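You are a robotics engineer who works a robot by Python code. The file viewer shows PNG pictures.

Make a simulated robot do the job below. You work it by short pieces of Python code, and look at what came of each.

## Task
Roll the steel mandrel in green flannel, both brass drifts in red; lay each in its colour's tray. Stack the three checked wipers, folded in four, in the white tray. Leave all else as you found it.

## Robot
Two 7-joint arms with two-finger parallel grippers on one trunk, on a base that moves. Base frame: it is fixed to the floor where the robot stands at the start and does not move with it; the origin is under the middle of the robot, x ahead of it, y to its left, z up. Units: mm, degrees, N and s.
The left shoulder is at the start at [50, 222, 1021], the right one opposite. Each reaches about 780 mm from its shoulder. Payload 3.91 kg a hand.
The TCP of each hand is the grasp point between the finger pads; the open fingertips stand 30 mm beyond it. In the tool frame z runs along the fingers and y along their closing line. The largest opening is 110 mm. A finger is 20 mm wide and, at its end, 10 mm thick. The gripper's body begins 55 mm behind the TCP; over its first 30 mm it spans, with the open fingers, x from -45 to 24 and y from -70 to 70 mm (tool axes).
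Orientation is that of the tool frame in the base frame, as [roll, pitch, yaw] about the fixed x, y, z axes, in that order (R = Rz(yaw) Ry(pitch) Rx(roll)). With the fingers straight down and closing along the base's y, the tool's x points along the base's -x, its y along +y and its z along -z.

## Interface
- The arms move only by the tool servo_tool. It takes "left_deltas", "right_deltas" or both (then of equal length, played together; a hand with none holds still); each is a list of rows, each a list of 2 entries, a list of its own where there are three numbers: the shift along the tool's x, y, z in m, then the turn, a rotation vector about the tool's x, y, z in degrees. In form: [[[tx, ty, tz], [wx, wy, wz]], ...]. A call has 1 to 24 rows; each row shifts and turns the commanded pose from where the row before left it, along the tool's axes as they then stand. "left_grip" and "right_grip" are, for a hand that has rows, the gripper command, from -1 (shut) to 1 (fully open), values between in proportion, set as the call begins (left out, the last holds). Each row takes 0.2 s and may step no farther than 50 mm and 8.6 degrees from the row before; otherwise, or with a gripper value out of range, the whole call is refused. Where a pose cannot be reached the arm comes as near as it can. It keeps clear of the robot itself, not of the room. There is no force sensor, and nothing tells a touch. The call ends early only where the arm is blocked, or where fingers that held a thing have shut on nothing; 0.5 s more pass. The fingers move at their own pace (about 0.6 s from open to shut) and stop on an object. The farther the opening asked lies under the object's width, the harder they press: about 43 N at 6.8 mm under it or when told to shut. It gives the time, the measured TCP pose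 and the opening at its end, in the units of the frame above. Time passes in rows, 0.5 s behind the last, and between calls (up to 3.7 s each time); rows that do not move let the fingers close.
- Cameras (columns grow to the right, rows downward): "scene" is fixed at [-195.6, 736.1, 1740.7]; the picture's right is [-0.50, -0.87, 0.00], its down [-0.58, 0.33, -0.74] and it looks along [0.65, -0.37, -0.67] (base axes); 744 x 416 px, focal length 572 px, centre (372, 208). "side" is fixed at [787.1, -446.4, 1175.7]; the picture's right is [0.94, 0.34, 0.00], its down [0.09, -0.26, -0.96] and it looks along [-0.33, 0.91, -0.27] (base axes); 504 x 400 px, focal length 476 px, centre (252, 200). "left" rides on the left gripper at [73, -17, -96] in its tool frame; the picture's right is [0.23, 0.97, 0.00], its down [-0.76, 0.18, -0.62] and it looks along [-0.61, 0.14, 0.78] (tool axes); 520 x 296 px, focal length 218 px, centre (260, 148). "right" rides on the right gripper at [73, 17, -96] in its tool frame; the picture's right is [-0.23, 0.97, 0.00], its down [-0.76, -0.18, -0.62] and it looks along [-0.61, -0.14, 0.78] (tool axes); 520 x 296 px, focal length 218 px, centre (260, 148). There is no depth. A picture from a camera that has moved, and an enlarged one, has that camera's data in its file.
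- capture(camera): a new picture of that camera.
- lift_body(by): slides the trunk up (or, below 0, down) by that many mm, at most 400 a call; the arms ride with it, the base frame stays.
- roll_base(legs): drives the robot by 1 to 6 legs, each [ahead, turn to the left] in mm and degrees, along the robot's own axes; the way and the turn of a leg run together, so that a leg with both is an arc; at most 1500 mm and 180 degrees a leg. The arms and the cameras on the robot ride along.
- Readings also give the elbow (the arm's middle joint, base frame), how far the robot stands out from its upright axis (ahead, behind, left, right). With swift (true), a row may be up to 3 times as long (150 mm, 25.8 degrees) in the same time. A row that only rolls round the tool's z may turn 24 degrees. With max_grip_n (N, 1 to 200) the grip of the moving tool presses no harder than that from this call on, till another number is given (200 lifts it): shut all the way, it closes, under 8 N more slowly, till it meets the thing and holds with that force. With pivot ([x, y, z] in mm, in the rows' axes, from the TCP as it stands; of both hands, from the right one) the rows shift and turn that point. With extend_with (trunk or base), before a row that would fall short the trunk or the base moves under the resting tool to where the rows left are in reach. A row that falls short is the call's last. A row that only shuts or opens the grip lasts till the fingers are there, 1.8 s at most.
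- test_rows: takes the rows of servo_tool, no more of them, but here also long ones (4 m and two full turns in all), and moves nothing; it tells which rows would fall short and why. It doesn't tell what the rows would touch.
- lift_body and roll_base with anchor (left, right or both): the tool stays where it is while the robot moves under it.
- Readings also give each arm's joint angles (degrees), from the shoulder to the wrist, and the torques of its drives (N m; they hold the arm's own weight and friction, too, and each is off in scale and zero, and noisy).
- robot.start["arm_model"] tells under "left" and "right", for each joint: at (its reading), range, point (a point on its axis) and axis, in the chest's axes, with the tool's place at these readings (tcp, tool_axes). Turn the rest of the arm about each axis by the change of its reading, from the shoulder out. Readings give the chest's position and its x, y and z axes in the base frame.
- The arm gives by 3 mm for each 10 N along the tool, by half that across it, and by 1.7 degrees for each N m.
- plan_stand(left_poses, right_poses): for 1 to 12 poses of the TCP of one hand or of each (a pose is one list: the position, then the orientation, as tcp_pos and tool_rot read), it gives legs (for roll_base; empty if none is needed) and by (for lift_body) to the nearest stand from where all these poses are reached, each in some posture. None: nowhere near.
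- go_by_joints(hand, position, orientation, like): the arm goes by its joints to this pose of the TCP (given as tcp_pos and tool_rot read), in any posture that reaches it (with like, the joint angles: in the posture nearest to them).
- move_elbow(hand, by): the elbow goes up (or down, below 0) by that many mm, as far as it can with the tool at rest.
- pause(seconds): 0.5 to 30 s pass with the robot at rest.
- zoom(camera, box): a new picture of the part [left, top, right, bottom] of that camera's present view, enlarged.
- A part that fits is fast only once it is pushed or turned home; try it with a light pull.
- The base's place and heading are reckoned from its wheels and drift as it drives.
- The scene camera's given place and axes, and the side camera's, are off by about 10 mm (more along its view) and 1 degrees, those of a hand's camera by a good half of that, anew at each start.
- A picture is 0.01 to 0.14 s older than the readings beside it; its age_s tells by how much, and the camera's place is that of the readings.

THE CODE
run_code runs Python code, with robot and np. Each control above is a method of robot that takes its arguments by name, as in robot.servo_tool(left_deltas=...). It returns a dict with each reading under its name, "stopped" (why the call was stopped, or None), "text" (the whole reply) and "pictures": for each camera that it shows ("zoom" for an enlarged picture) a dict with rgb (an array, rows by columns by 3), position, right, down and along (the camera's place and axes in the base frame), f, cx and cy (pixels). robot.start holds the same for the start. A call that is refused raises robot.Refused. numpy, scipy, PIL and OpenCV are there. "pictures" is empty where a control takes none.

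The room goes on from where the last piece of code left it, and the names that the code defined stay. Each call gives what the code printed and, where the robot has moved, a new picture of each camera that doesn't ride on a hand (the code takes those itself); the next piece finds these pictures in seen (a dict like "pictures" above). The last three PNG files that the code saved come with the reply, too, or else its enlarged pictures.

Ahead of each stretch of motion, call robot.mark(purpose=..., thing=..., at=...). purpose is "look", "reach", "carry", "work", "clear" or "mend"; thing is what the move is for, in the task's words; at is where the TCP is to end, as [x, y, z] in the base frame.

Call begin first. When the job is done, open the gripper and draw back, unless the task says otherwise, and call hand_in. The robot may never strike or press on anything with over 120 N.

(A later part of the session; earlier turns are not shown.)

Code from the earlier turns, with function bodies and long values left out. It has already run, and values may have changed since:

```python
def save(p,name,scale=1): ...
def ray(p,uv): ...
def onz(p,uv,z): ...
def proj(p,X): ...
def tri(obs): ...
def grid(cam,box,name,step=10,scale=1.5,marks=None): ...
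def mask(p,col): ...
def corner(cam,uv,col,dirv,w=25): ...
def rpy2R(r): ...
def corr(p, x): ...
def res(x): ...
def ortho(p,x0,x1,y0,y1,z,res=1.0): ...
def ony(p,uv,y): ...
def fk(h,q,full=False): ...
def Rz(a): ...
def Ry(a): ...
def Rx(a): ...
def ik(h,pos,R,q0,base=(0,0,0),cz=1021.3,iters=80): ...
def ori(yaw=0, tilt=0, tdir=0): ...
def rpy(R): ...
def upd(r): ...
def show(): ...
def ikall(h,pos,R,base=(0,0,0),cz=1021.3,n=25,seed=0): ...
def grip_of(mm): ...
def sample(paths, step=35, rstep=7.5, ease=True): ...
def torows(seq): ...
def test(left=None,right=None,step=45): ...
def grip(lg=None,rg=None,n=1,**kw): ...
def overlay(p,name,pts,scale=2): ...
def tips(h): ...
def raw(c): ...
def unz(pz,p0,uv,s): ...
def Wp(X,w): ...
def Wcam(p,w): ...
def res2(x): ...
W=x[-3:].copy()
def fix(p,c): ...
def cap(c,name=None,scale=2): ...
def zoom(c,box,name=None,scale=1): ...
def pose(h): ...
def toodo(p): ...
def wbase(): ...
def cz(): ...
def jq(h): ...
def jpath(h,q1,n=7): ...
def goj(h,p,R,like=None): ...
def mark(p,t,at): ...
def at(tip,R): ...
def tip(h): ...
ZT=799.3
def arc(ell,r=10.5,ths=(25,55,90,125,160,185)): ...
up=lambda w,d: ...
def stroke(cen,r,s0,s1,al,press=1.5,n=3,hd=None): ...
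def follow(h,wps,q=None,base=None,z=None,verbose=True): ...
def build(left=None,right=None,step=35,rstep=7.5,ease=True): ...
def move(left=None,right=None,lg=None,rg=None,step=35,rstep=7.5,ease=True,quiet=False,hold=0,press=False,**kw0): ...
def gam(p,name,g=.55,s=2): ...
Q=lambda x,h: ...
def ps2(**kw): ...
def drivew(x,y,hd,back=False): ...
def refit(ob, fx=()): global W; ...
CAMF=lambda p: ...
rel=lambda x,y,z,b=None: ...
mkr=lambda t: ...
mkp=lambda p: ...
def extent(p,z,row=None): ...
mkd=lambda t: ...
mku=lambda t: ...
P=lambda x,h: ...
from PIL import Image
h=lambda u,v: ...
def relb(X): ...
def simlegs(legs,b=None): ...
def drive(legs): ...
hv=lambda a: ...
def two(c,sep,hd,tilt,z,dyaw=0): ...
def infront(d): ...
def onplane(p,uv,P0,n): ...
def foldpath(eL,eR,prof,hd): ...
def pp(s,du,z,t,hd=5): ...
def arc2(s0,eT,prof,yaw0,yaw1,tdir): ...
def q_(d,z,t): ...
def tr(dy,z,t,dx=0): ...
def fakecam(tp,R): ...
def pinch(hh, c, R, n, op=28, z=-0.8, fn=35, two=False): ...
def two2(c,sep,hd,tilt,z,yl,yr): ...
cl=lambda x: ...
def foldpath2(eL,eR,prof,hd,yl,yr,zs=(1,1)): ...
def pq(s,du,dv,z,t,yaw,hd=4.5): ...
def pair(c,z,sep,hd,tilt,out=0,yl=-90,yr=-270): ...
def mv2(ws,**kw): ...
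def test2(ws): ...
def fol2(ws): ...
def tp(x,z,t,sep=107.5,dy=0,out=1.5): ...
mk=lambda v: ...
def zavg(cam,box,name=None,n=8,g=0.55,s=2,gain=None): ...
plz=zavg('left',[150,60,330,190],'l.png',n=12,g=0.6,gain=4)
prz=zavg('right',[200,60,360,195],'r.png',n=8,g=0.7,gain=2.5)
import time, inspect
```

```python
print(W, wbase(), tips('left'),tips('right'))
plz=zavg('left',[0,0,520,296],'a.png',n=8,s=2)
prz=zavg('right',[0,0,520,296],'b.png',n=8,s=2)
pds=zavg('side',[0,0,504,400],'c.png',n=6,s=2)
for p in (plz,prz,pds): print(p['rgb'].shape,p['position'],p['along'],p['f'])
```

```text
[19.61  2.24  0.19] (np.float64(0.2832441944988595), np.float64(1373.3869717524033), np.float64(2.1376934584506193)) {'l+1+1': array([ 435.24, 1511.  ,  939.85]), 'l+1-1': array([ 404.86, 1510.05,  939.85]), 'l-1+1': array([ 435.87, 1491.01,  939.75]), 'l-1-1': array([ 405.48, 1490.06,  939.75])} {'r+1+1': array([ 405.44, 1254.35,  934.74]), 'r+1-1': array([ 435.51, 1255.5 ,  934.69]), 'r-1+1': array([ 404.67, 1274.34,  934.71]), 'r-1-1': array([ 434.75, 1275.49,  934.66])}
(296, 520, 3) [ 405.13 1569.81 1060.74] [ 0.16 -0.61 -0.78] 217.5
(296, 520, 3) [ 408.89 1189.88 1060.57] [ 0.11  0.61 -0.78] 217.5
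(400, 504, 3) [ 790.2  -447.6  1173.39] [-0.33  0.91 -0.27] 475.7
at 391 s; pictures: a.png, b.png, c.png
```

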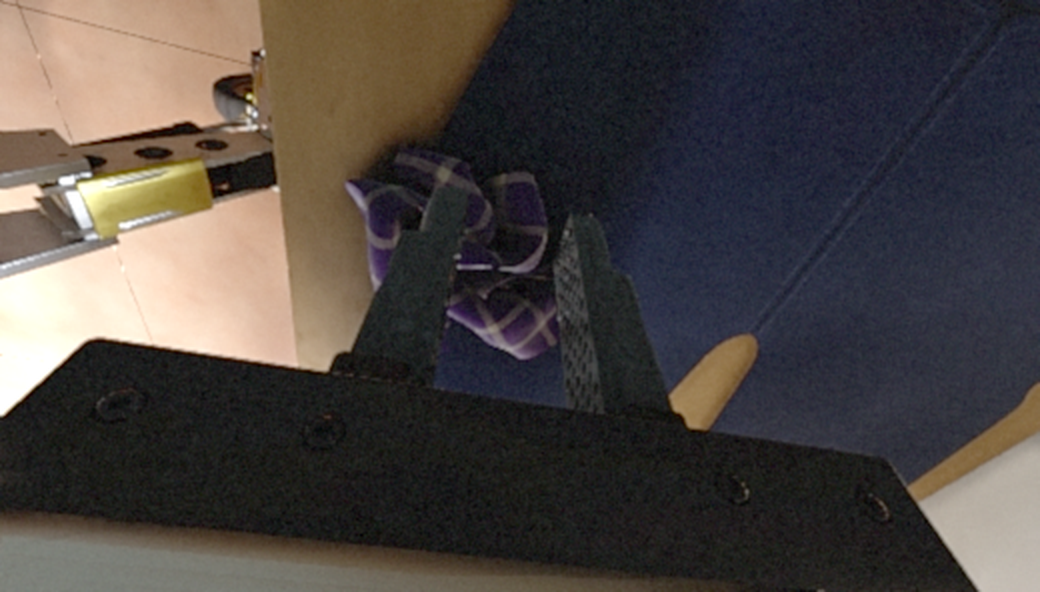

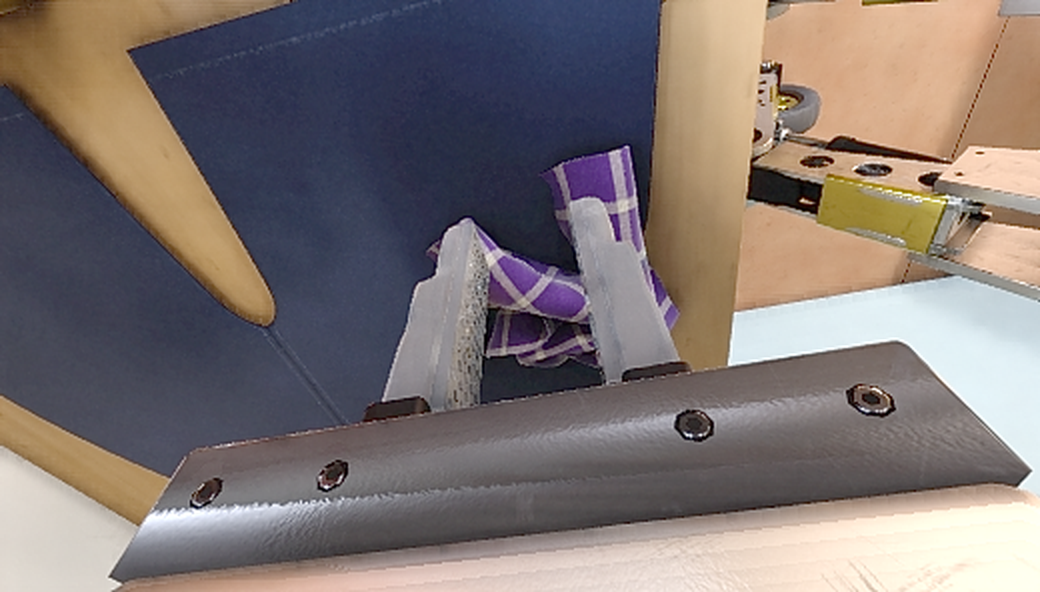

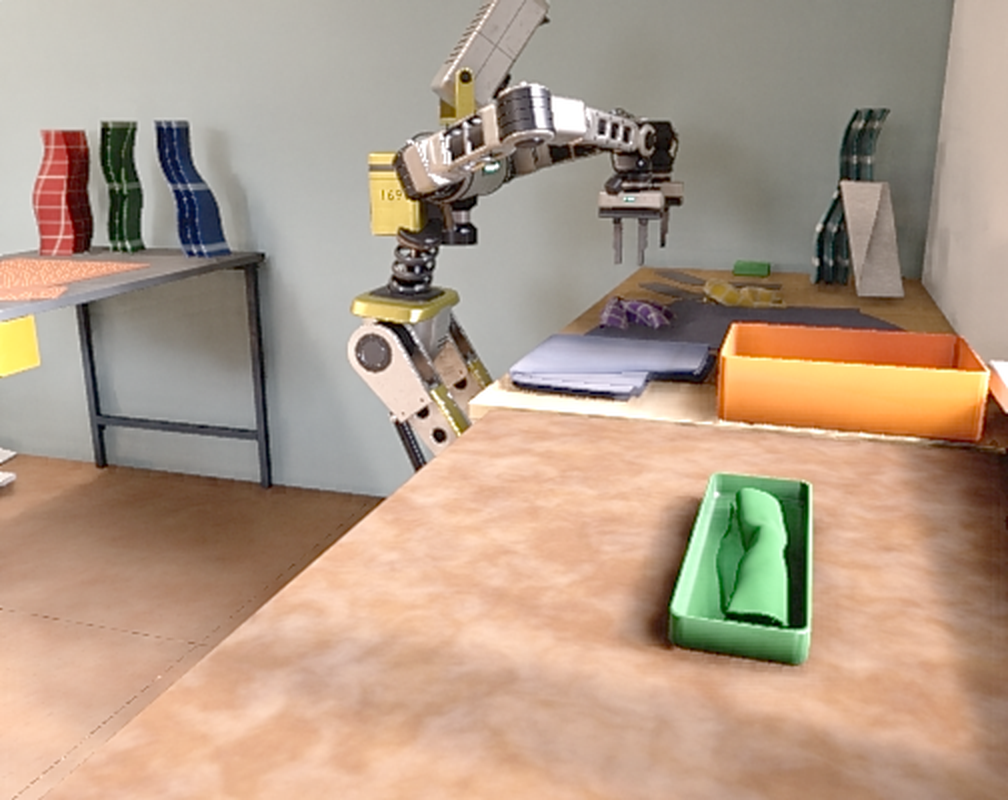

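```python
plz2=zavg('left',[160,60,320,190],'a.png',n=12,s=2.2)
prz2=zavg('right',[200,60,360,195],'b.png',n=8,s=2.2)
pdz2=zavg('side',[290,135,350,175],'c.png',n=12,s=2.2)
for p in (plz2,prz2,pdz2): print(p['rgb'].shape,p['f'])
```

```text
(296, 520, 3) 495.3
(296, 520, 3) 476.9
(400, 504, 3) 3996.1
at 391 s; pictures: a.png, b.png, c.png
```

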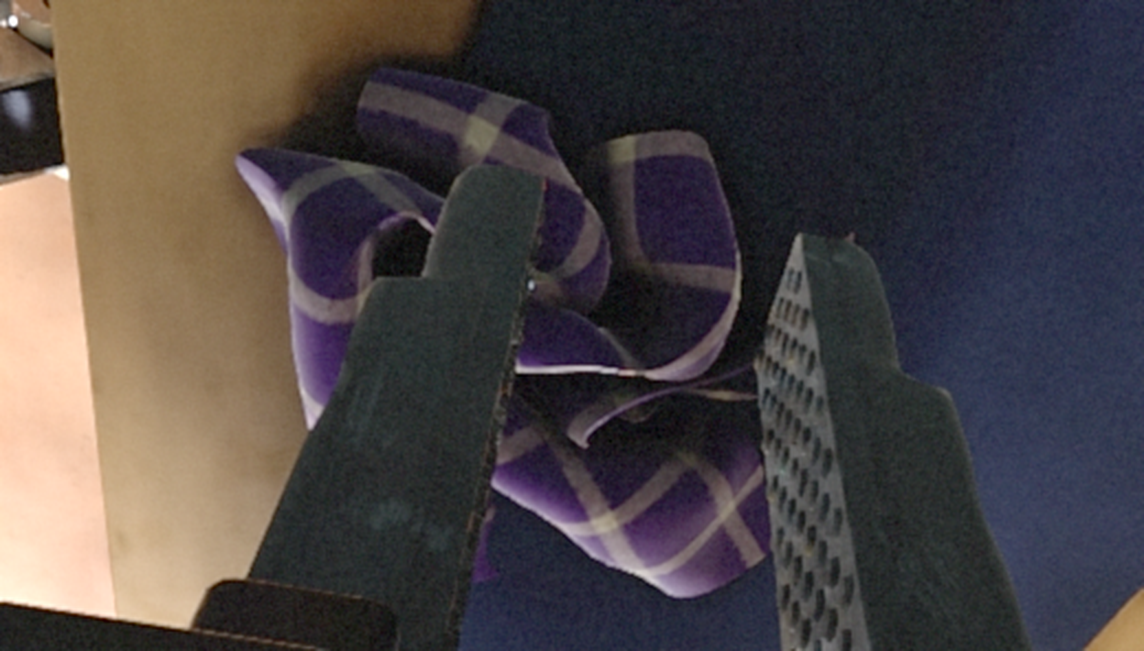

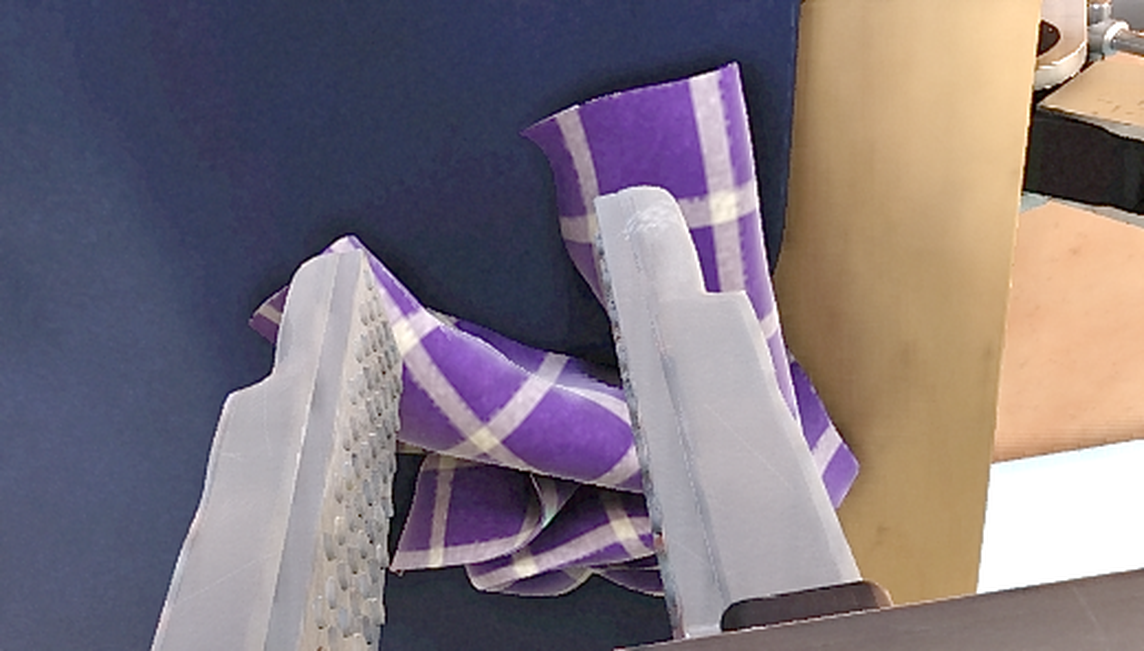

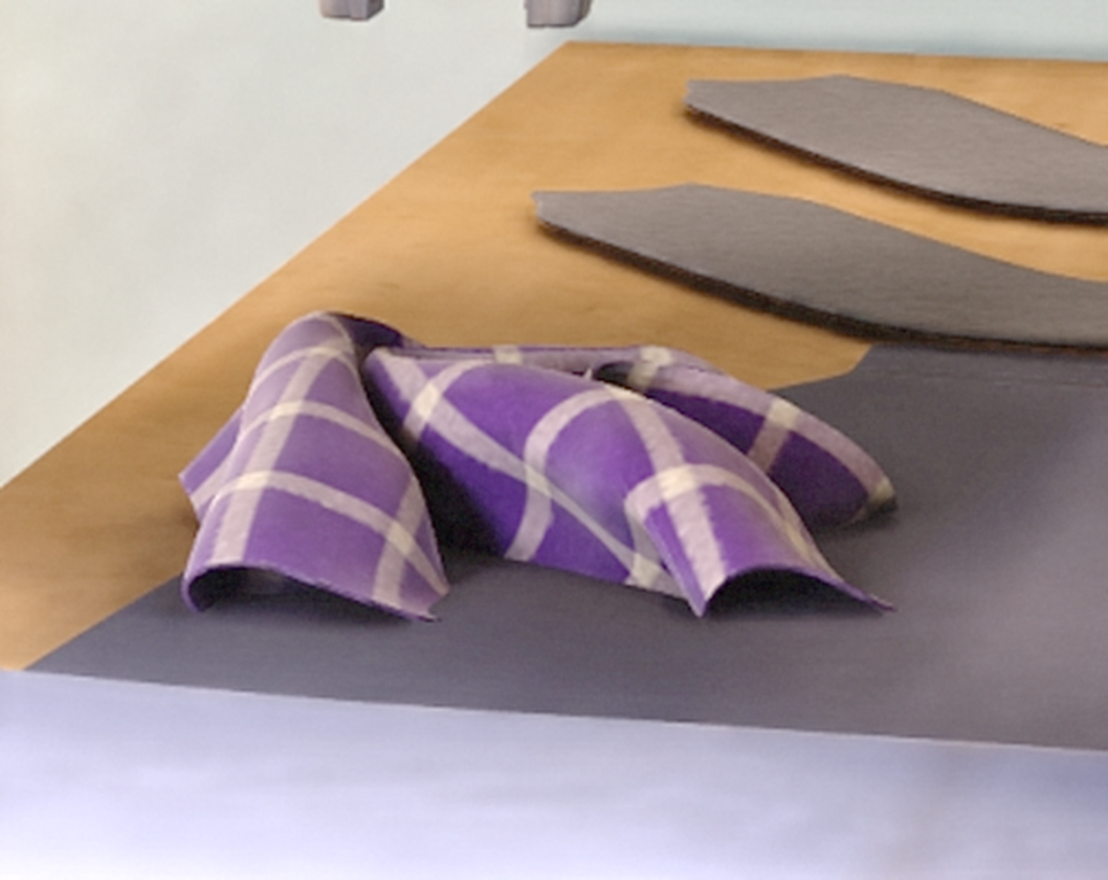

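```python
mark('look','purple checked wiper',[430,1490,955])
move(left=[at([430,1490,925],ori(-88))],right=[at([425,1285,920],ori(-268))],lg=105,rg=105,hold=1)
plz3=zavg('left',[140,40,350,190],'a.png',n=16,s=2.2)
prz3=zavg('right',[170,40,380,195],'b.png',n=8,s=2.2)
```

```text
left tip [ 430.   1489.75  924.6 ] err [ 0.   -0.19 -0.4 ] rot err 0.4 open 105.4 q [103.  31. -98. 101. 100. -86. -22.] el [281.0, 1742.0, 1159.0]
right tip [ 425.02 1285.7   920.2 ] err [-0.02  0.59  0.2 ] rot err 0.2 open 104.9 q [ 111.   31. -109.  104.  -74.   78.  159.] el [296.0, 1021.0, 1192.0]
at 392 s; pictures: scene, side, a.png, b.png
```

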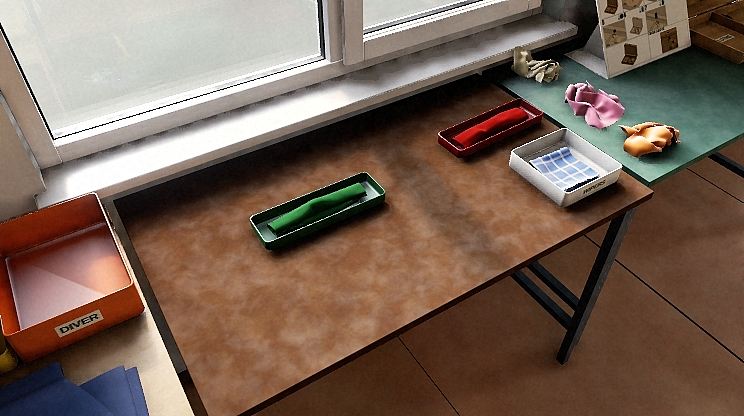

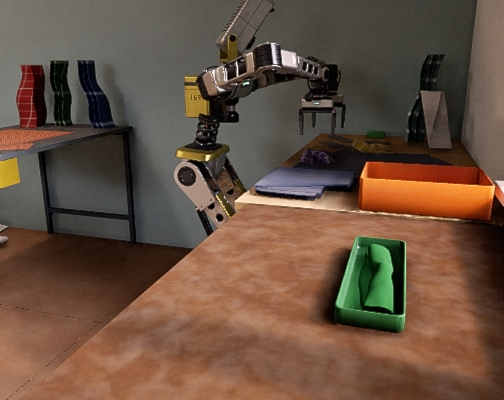

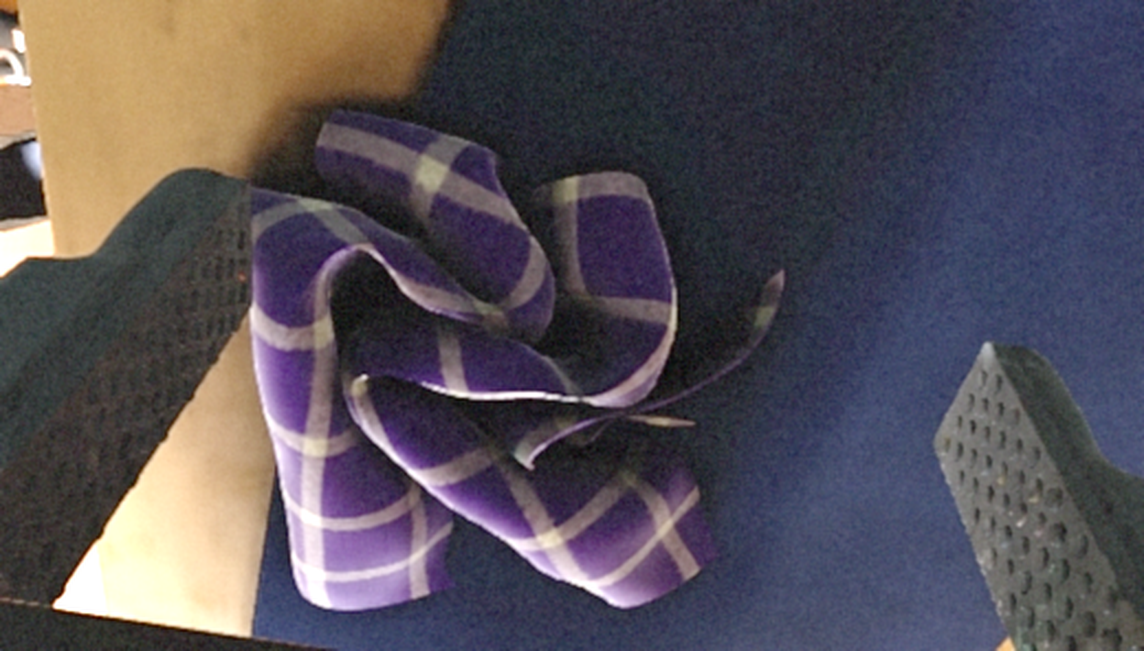

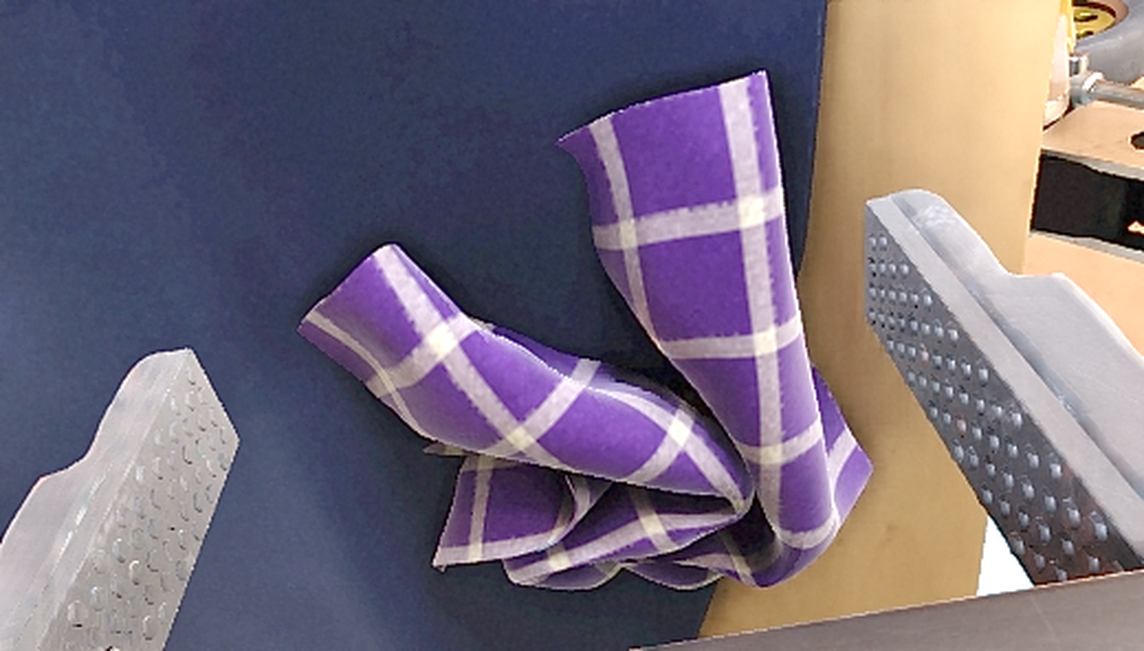

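```python
pl4=zavg('left',[215,70,305,150],'a.png',n=30,s=2.2,g=.5)
pl5=zavg('left',[165,50,265,150],'b.png',n=30,s=2.2,g=.5)
pr4=zavg('right',[215,90,345,185],'c.png',n=10,s=2.2)
```

```text
at 392 s; pictures: a.png, b.png, c.png
```

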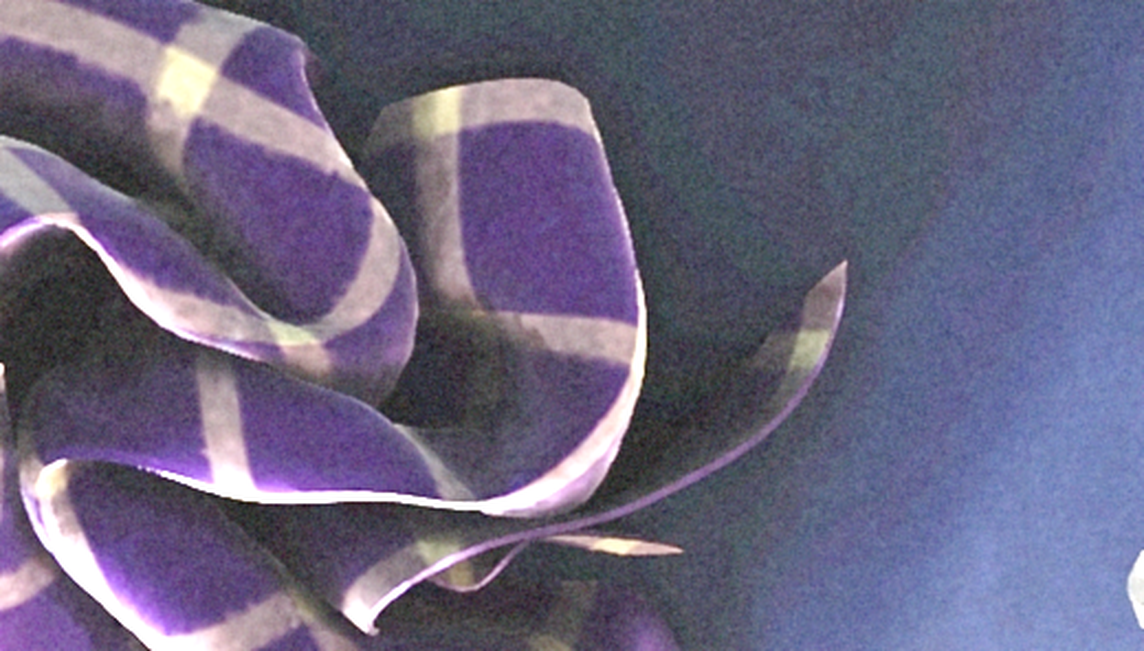

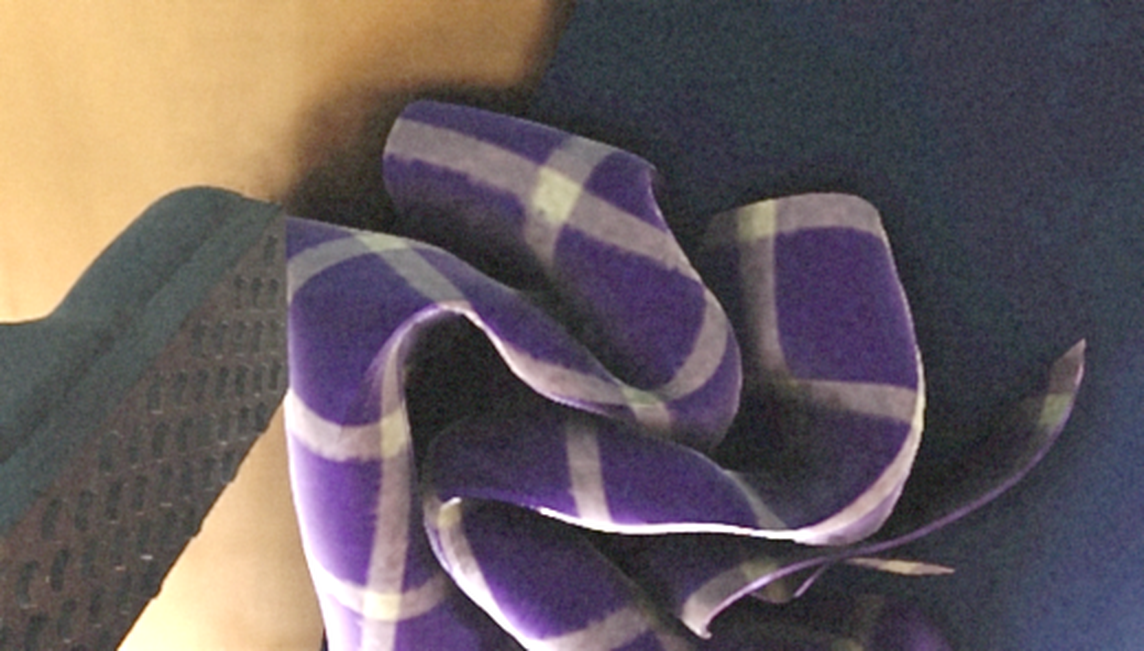

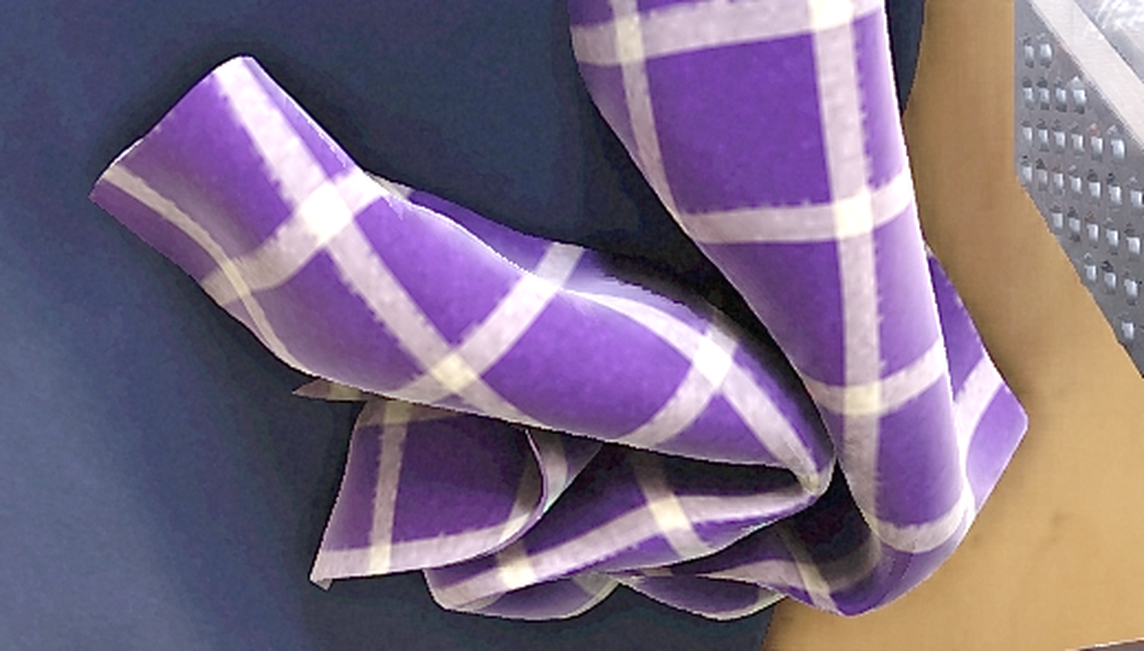

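```python
sp=robot.start['pictures']
Image.fromarray(sp['scene']['rgb']).resize((1488,832),Image.LANCZOS).save('a.png')
Image.fromarray(sp['side']['rgb']).resize((1008,800),Image.LANCZOS).save('b.png')
k=2.2
def hk(u,v,k=2.2): return np.array([u/k,v/k])
print(tri([(pl4,hk(845,262)),(pr4,hk(318,585))]))
print(tri([(pl4,hk(682,550)),(pr4,hk(293,393))]))
print(tri([(plz3,hk(447,590)),(prz3,hk(557,141))]))
print(tri([(plz3,hk(715,555)),(prz3,hk(298,328))]))
print(tri([(plz3,hk(548,538)),(pr4,hk(452,372))]))
print(tri([(plz3,hk(665,530)),(pr4,hk(232,272))]))
print(tri([(plz3,hk(315,447)),(pr4,hk(860,398))]))
print(tri([(plz3,hk(360,385)),(pr4,hk(812,482))]))
```

```text
(array([ 485.83, 1450.04,  802.37]), [1.0, 1.0])
(array([ 477.62, 1393.05,  803.55]), [0.3, 0.3])
(array([ 414.33, 1297.37,  805.22]), [2.0, 2.0])
(array([ 502.39, 1339.31,  803.25]), [0.8, 0.8])
(array([ 439.08, 1366.17,  840.27]), [0.7, 0.7])
(array([ 478.7 , 1355.27,  813.61]), [0.5, 0.5])
(array([ 370.32, 1384.17,  842.51]), [0.4, 0.4])
(array([ 379.26, 1405.51,  839.17]), [0.1, 0.1])
at 392 s; pictures: a.png, b.png
```

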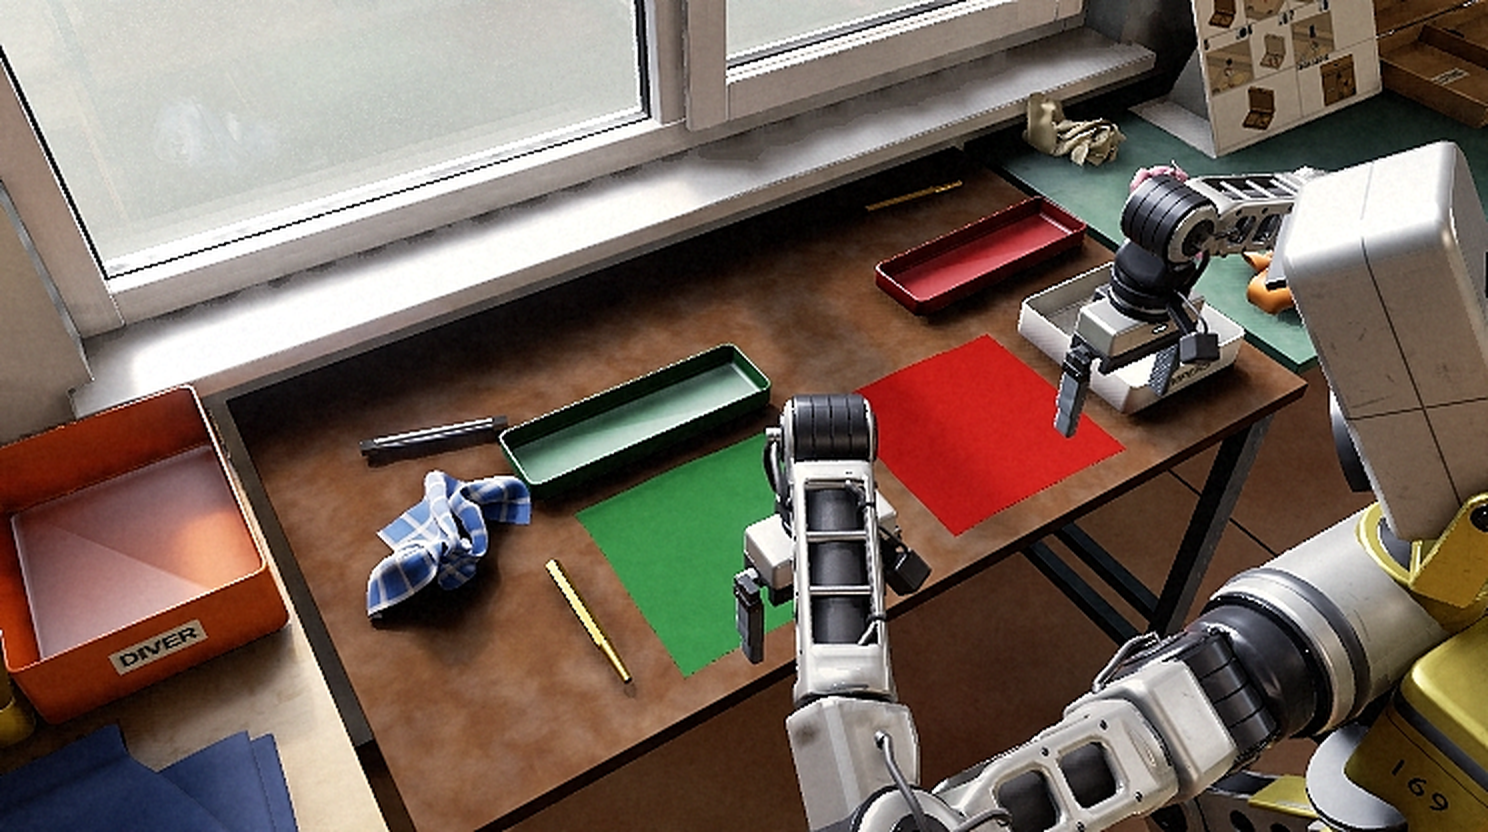

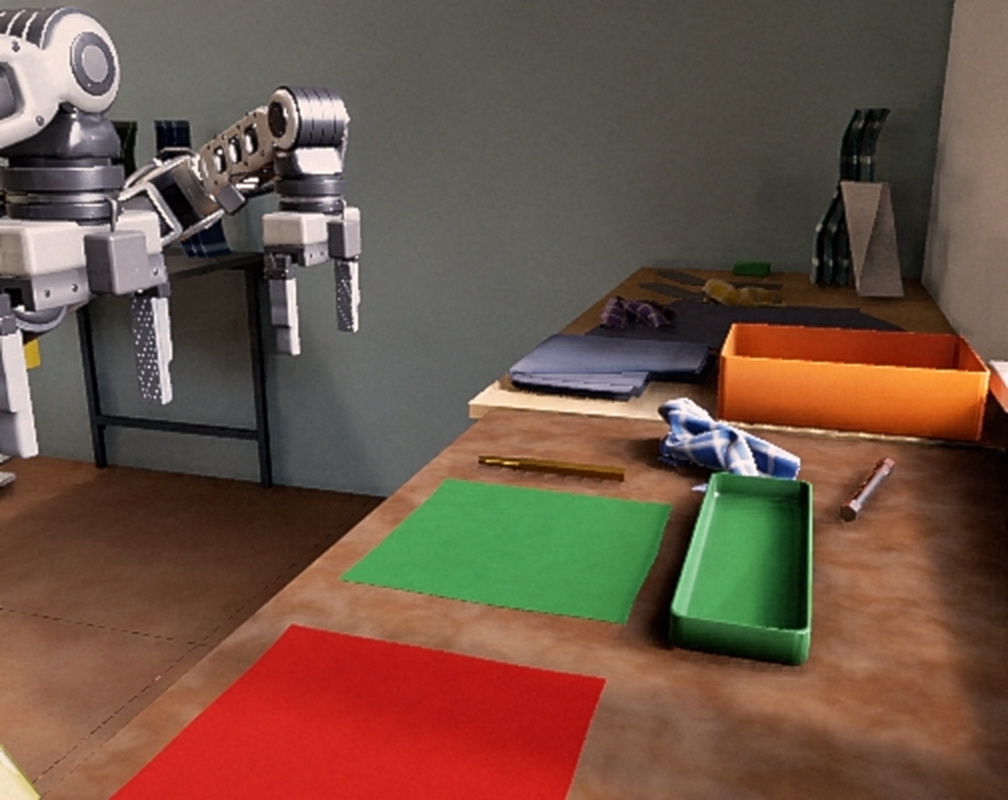

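```python
c=proj(prz3,np.array([[414,1297,803],[502,1339,803],[486,1450,803]]))
p0=cap('right');c=proj(p0,np.array([[395,1305,803],[490,1345,803],[480,1430,803]]));print(c)
pa=zavg('right',[c[0,0]-44,c[0,1]-25,c[0,0]+44,c[0,1]+25],'a.png',n=10,s=2.2)
pb=zavg('right',[c[1,0]-44,c[1,1]-25,c[1,0]+44,c[1,1]+25],'b.png',n=10,s=2.2)
pc=zavg('side',[296,146,344,170],'c.png',n=40,s=2.2,g=.4)
```

```text
[[291.02  75.88]
 [220.98 119.94]
 [244.1  165.87]]
at 392 s; pictures: a.png, b.png, c.png
```

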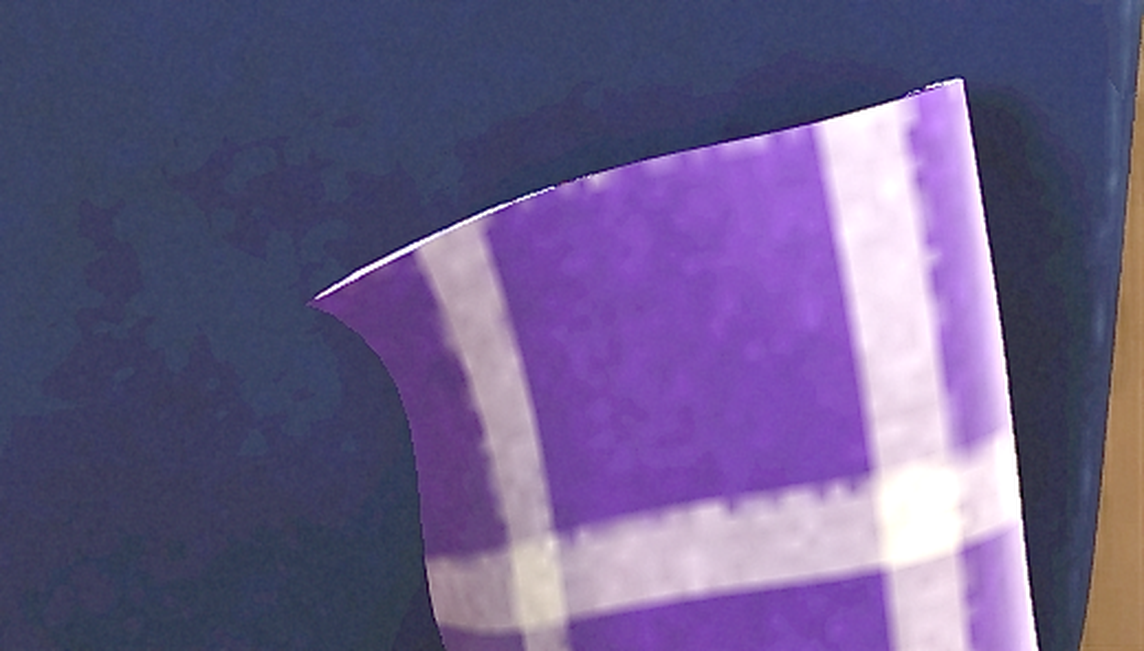

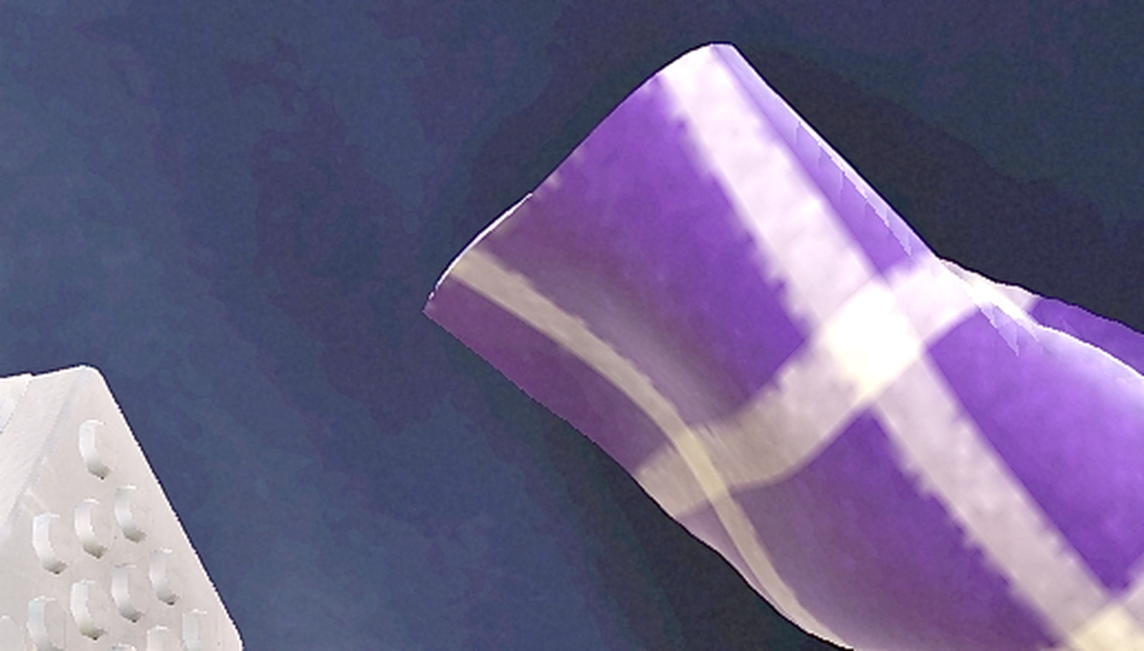

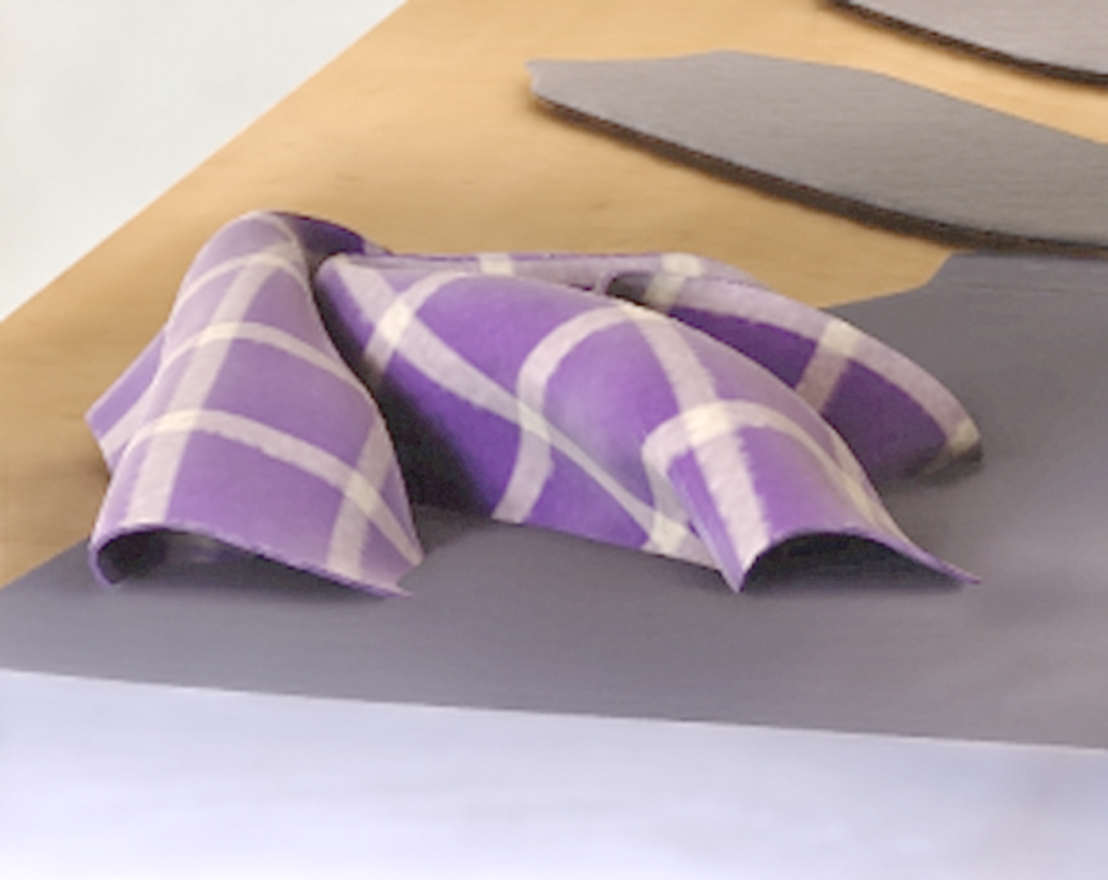

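```python
p0=cap('left');c=proj(p0,np.array([[480,1365,810]]));print(c)
plb=zavg('left',[c[0,0]-44,c[0,1]-25,c[0,0]+44,c[0,1]+25],'a.png',n=40,s=2.2,g=.5)
for nm,uv,z in (('tip',(427,312),803),('M0end',(455,262),805),('mid',(535,195),810),('Ma_end',(685,55),808),('s1M0',(705,465),812),('s1 at mat',(660,497),803)):
    print(nm,onz(pb,hk(*uv),z),onz(pb,hk(*uv),z+5))
im=ortho(prz3,320,580,1260,1540,803,res=.35);im.save('b.png')
im=ortho(plz3,320,580,1260,1540,803,res=.35);im.save('c.png')
```

```text
[[269.51 155.9 ]]
tip [ 503.57 1340.68  803.  ] [ 501.7  1337.99  808.  ]
M0end [ 498.29 1334.79  805.  ] [ 496.51 1332.2   810.  ]
mid [ 486.84 1326.83  810.  ] [ 485.28 1324.35  815.  ]
Ma_end [ 469.62 1316.75  808.  ] [ 468.43 1314.51  813.  ]
s1M0 [ 479.   1357.97  812.  ] [ 477.59 1354.81  817.  ]
s1 at mat [ 487.23 1366.62  803.  ] [ 485.7 1363.4  808. ]
at 392 s; pictures: a.png, b.png, c.png
```

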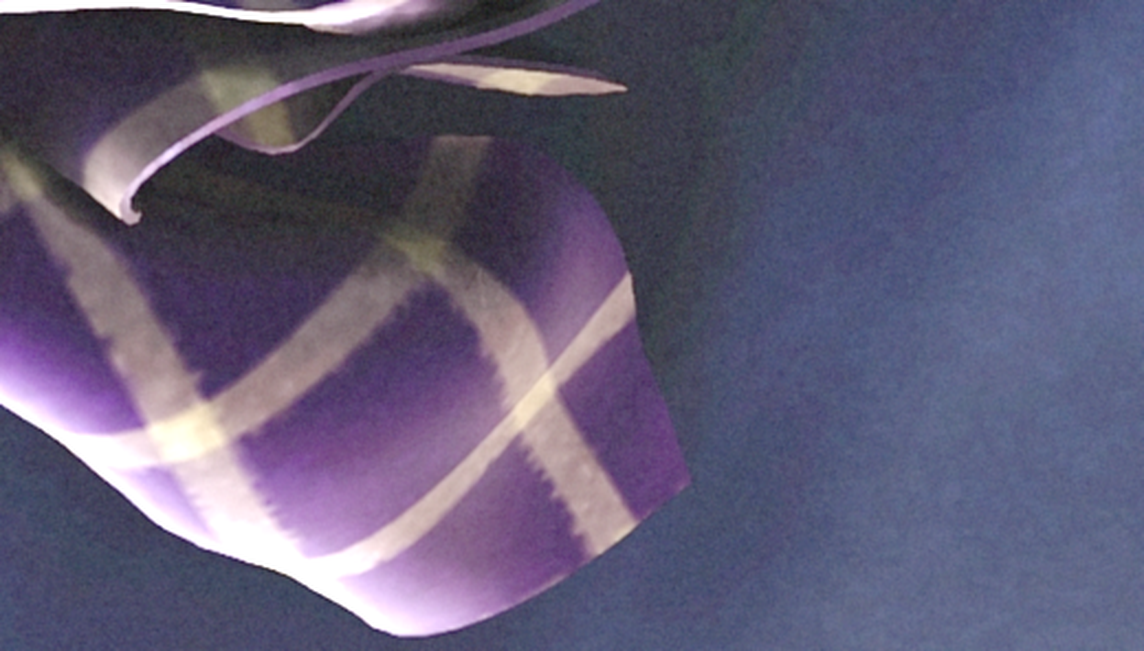

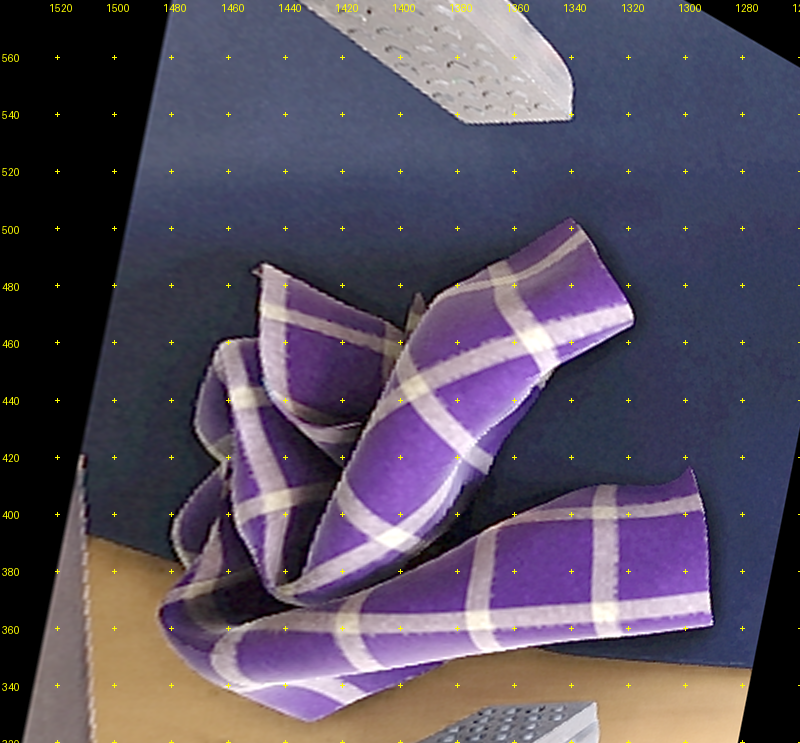

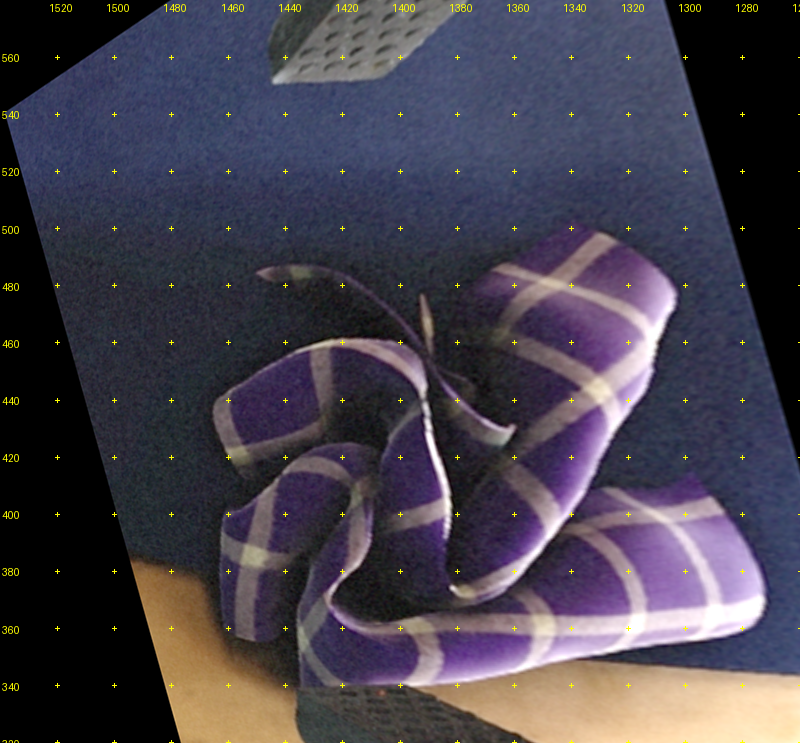

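```python
pm1=zavg('right',[280,20,370,130],'a.png',n=10,s=2.2,g=.5)
A=[np.array(ortho(p,560,760,1380,1580,803,res=.4)) for p in (plz,prz)]
Image.fromarray(np.hstack(A)).save('b.png')
A=[np.array(ortho(p,280,420,1300,1560,800,res=.4)) for p in (plz,prz)]
Image.fromarray(np.hstack(A)).save('c.png')
```

```text
at 392 s; pictures: a.png, b.png, c.png
```

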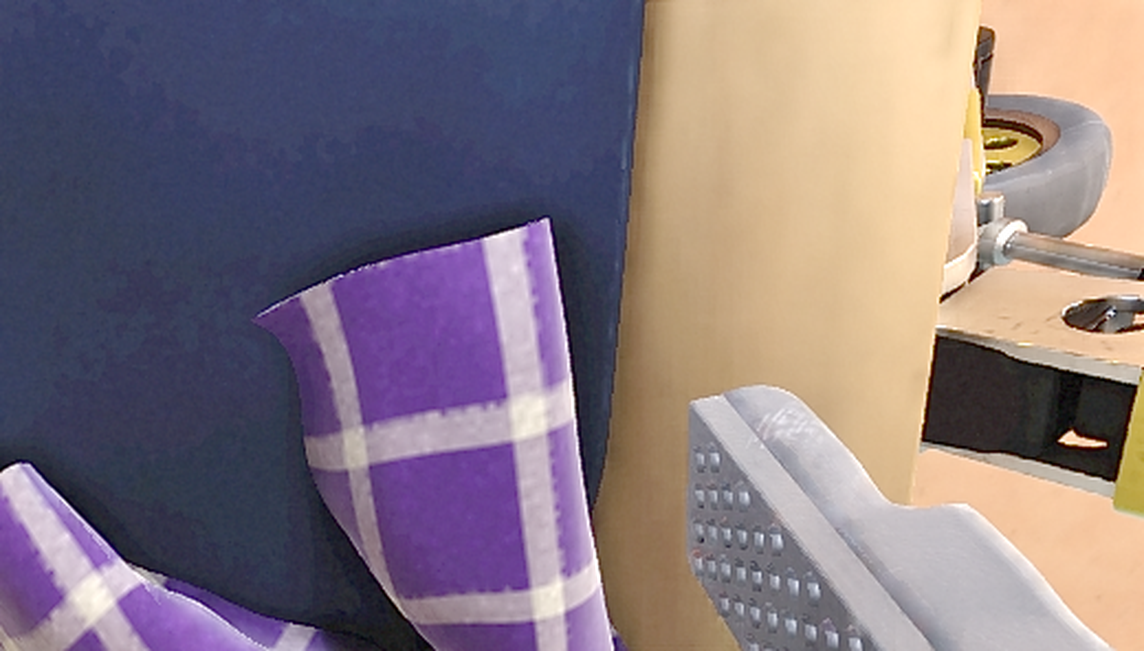

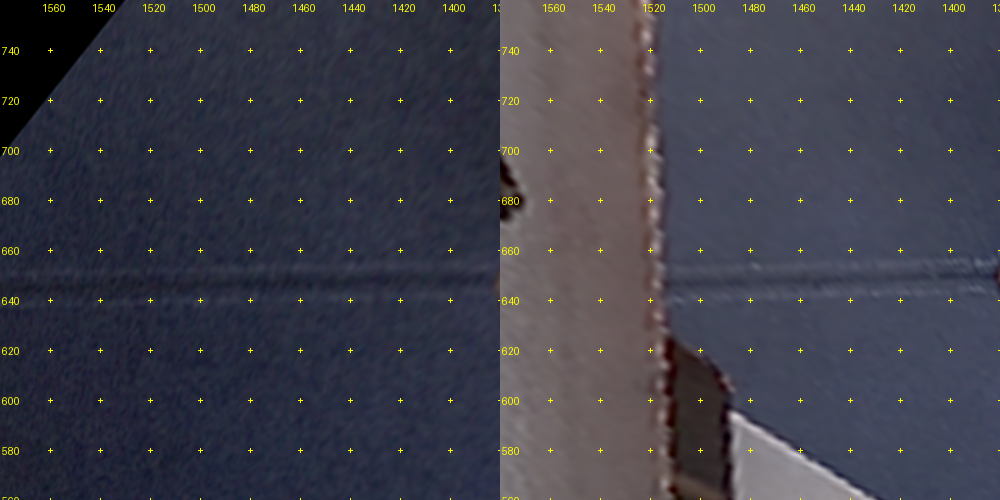

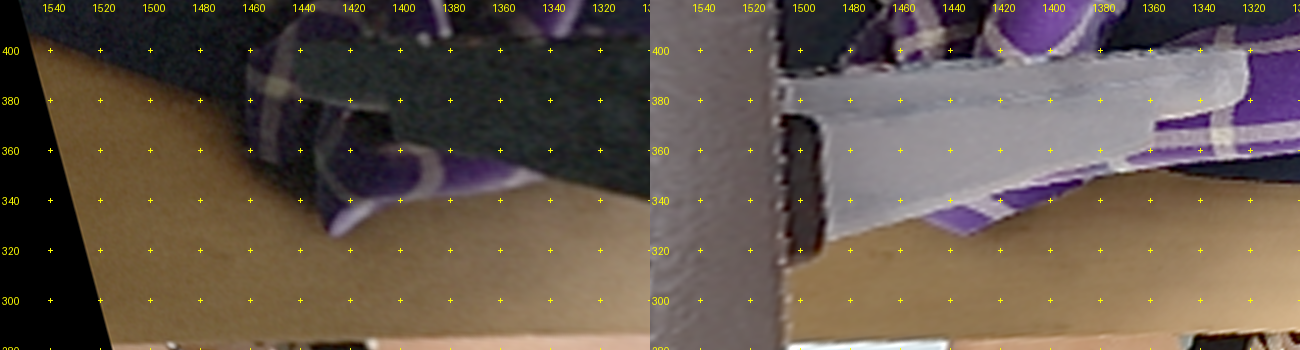

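```python
e=hv(50);n=hv(140);B=np.array([497.5,1333,ZT])+37*e
cB=B-13*e+10*n;print(B,cB)
RB=ori(-130,2,140)
WR=[at(cB+[-30,-25,90],ori(-200)),at(cB+[0,0,45],RB)]
WL=[at([575,1730,925],ori(-88))]
follow('right',WR+[at(cB,RB)]);follow('left',WL+[at([600,1680,800],ori(-88))])
```

```text
[ 521.28 1361.34  799.3 ] [ 505.27 1357.81  799.3 ]
   [ 475. 1333.  919.] [ 100.   20. -102.   87.  -80.   82.   87.] 0.0 [ 344. 1079. 1147.]
   [ 506. 1357.  874.] [  92.   13. -101.   72.  -83.   80.   10.] 0.0 [ 354. 1115. 1109.]
   [ 506. 1357.  829.] [  87.   12. -103.   70.  -86.   76.   10.] 0.1 [ 354. 1119. 1085.]
   [ 575. 1730.  955.] [  99.   35. -101.   48.   99.  -91.  -78.] 0.2 [ 288. 1763. 1138.]
   [ 600. 1680.  830.] [  85.   23. -101.   36.   98.  -79.  -78.] 0.0 [ 318. 1708. 1074.]
at 392 s; pictures: none, as the robot has not moved
```

```python
mark('reach','purple and yellow checked wipers',cB+[0,0,75])
move(left=WL,right=WR,rg=28,rstep=8,hold=1)
py1=zavg('left',[0,0,520,296],'a.png',n=12,s=2.2)
pr5=zavg('right',[0,0,520,296],'b.png',n=8,s=2.2)
```

```text
Traceback (most recent call last):
  File "code190", line 2, in <module>
    move(left=WL,right=WR,rg=28,rstep=8,hold=1)
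    ~~~~^^^^^^^^^^^^^^^^^^^^^^^^^^^^^^^^^^^^^^^
  File "code31", line 15, in move
    sq=build(left,right,step,rstep,ease);rows={h:torows(sq[h])+[[[0,0,0],[0,0,0]]]*hold for h in sq}
  File "code31", line 13, in build
    return sample(paths,step,rstep,ease)
  File "code13", line 23, in sample
    Ri=Slerp(s,Rot.from_matrix([R for _,R in paths[h]]))(u).as_matrix()
       ~~~~~^^^^^^^^^^^^^^^^^^^^^^^^^^^^^^^^^^^^^^^^^^^^
ValueError: Expected number of rotations to be equal to number of timestamps given, got 3 rotations and 2 timestamps.
at 392 s; pictures: none, as the robot has not moved
```

```python
WL=[at([505,1615,935],ori(-88)),at([575,1730,925],ori(-88))]
move(left=WL,right=WR,rg=28,rstep=8,hold=1)
py1=zavg('left',[0,0,520,296],'a.png',n=12,s=2.2)
pr5=zavg('right',[0,0,520,296],'b.png',n=8,s=2.2)
```

```text
left tip [ 574.96 1728.93  924.5 ] err [ 0.01 -0.91 -0.5 ] rot err 0.4 open 105.4 q [  98.   35. -100.   48.   99.  -91.  -78.] el [275.0, 1759.0, 1137.0]
right tip [ 506.39 1357.43  843.92] err [ 1.27 -0.38 -0.38] rot err 0.4 open 27.9 q [  92.   13. -101.   72.  -82.   80.   10.] el [338.0, 1113.0, 1110.0]
at 396 s; pictures: scene, side, a.png, b.png
```

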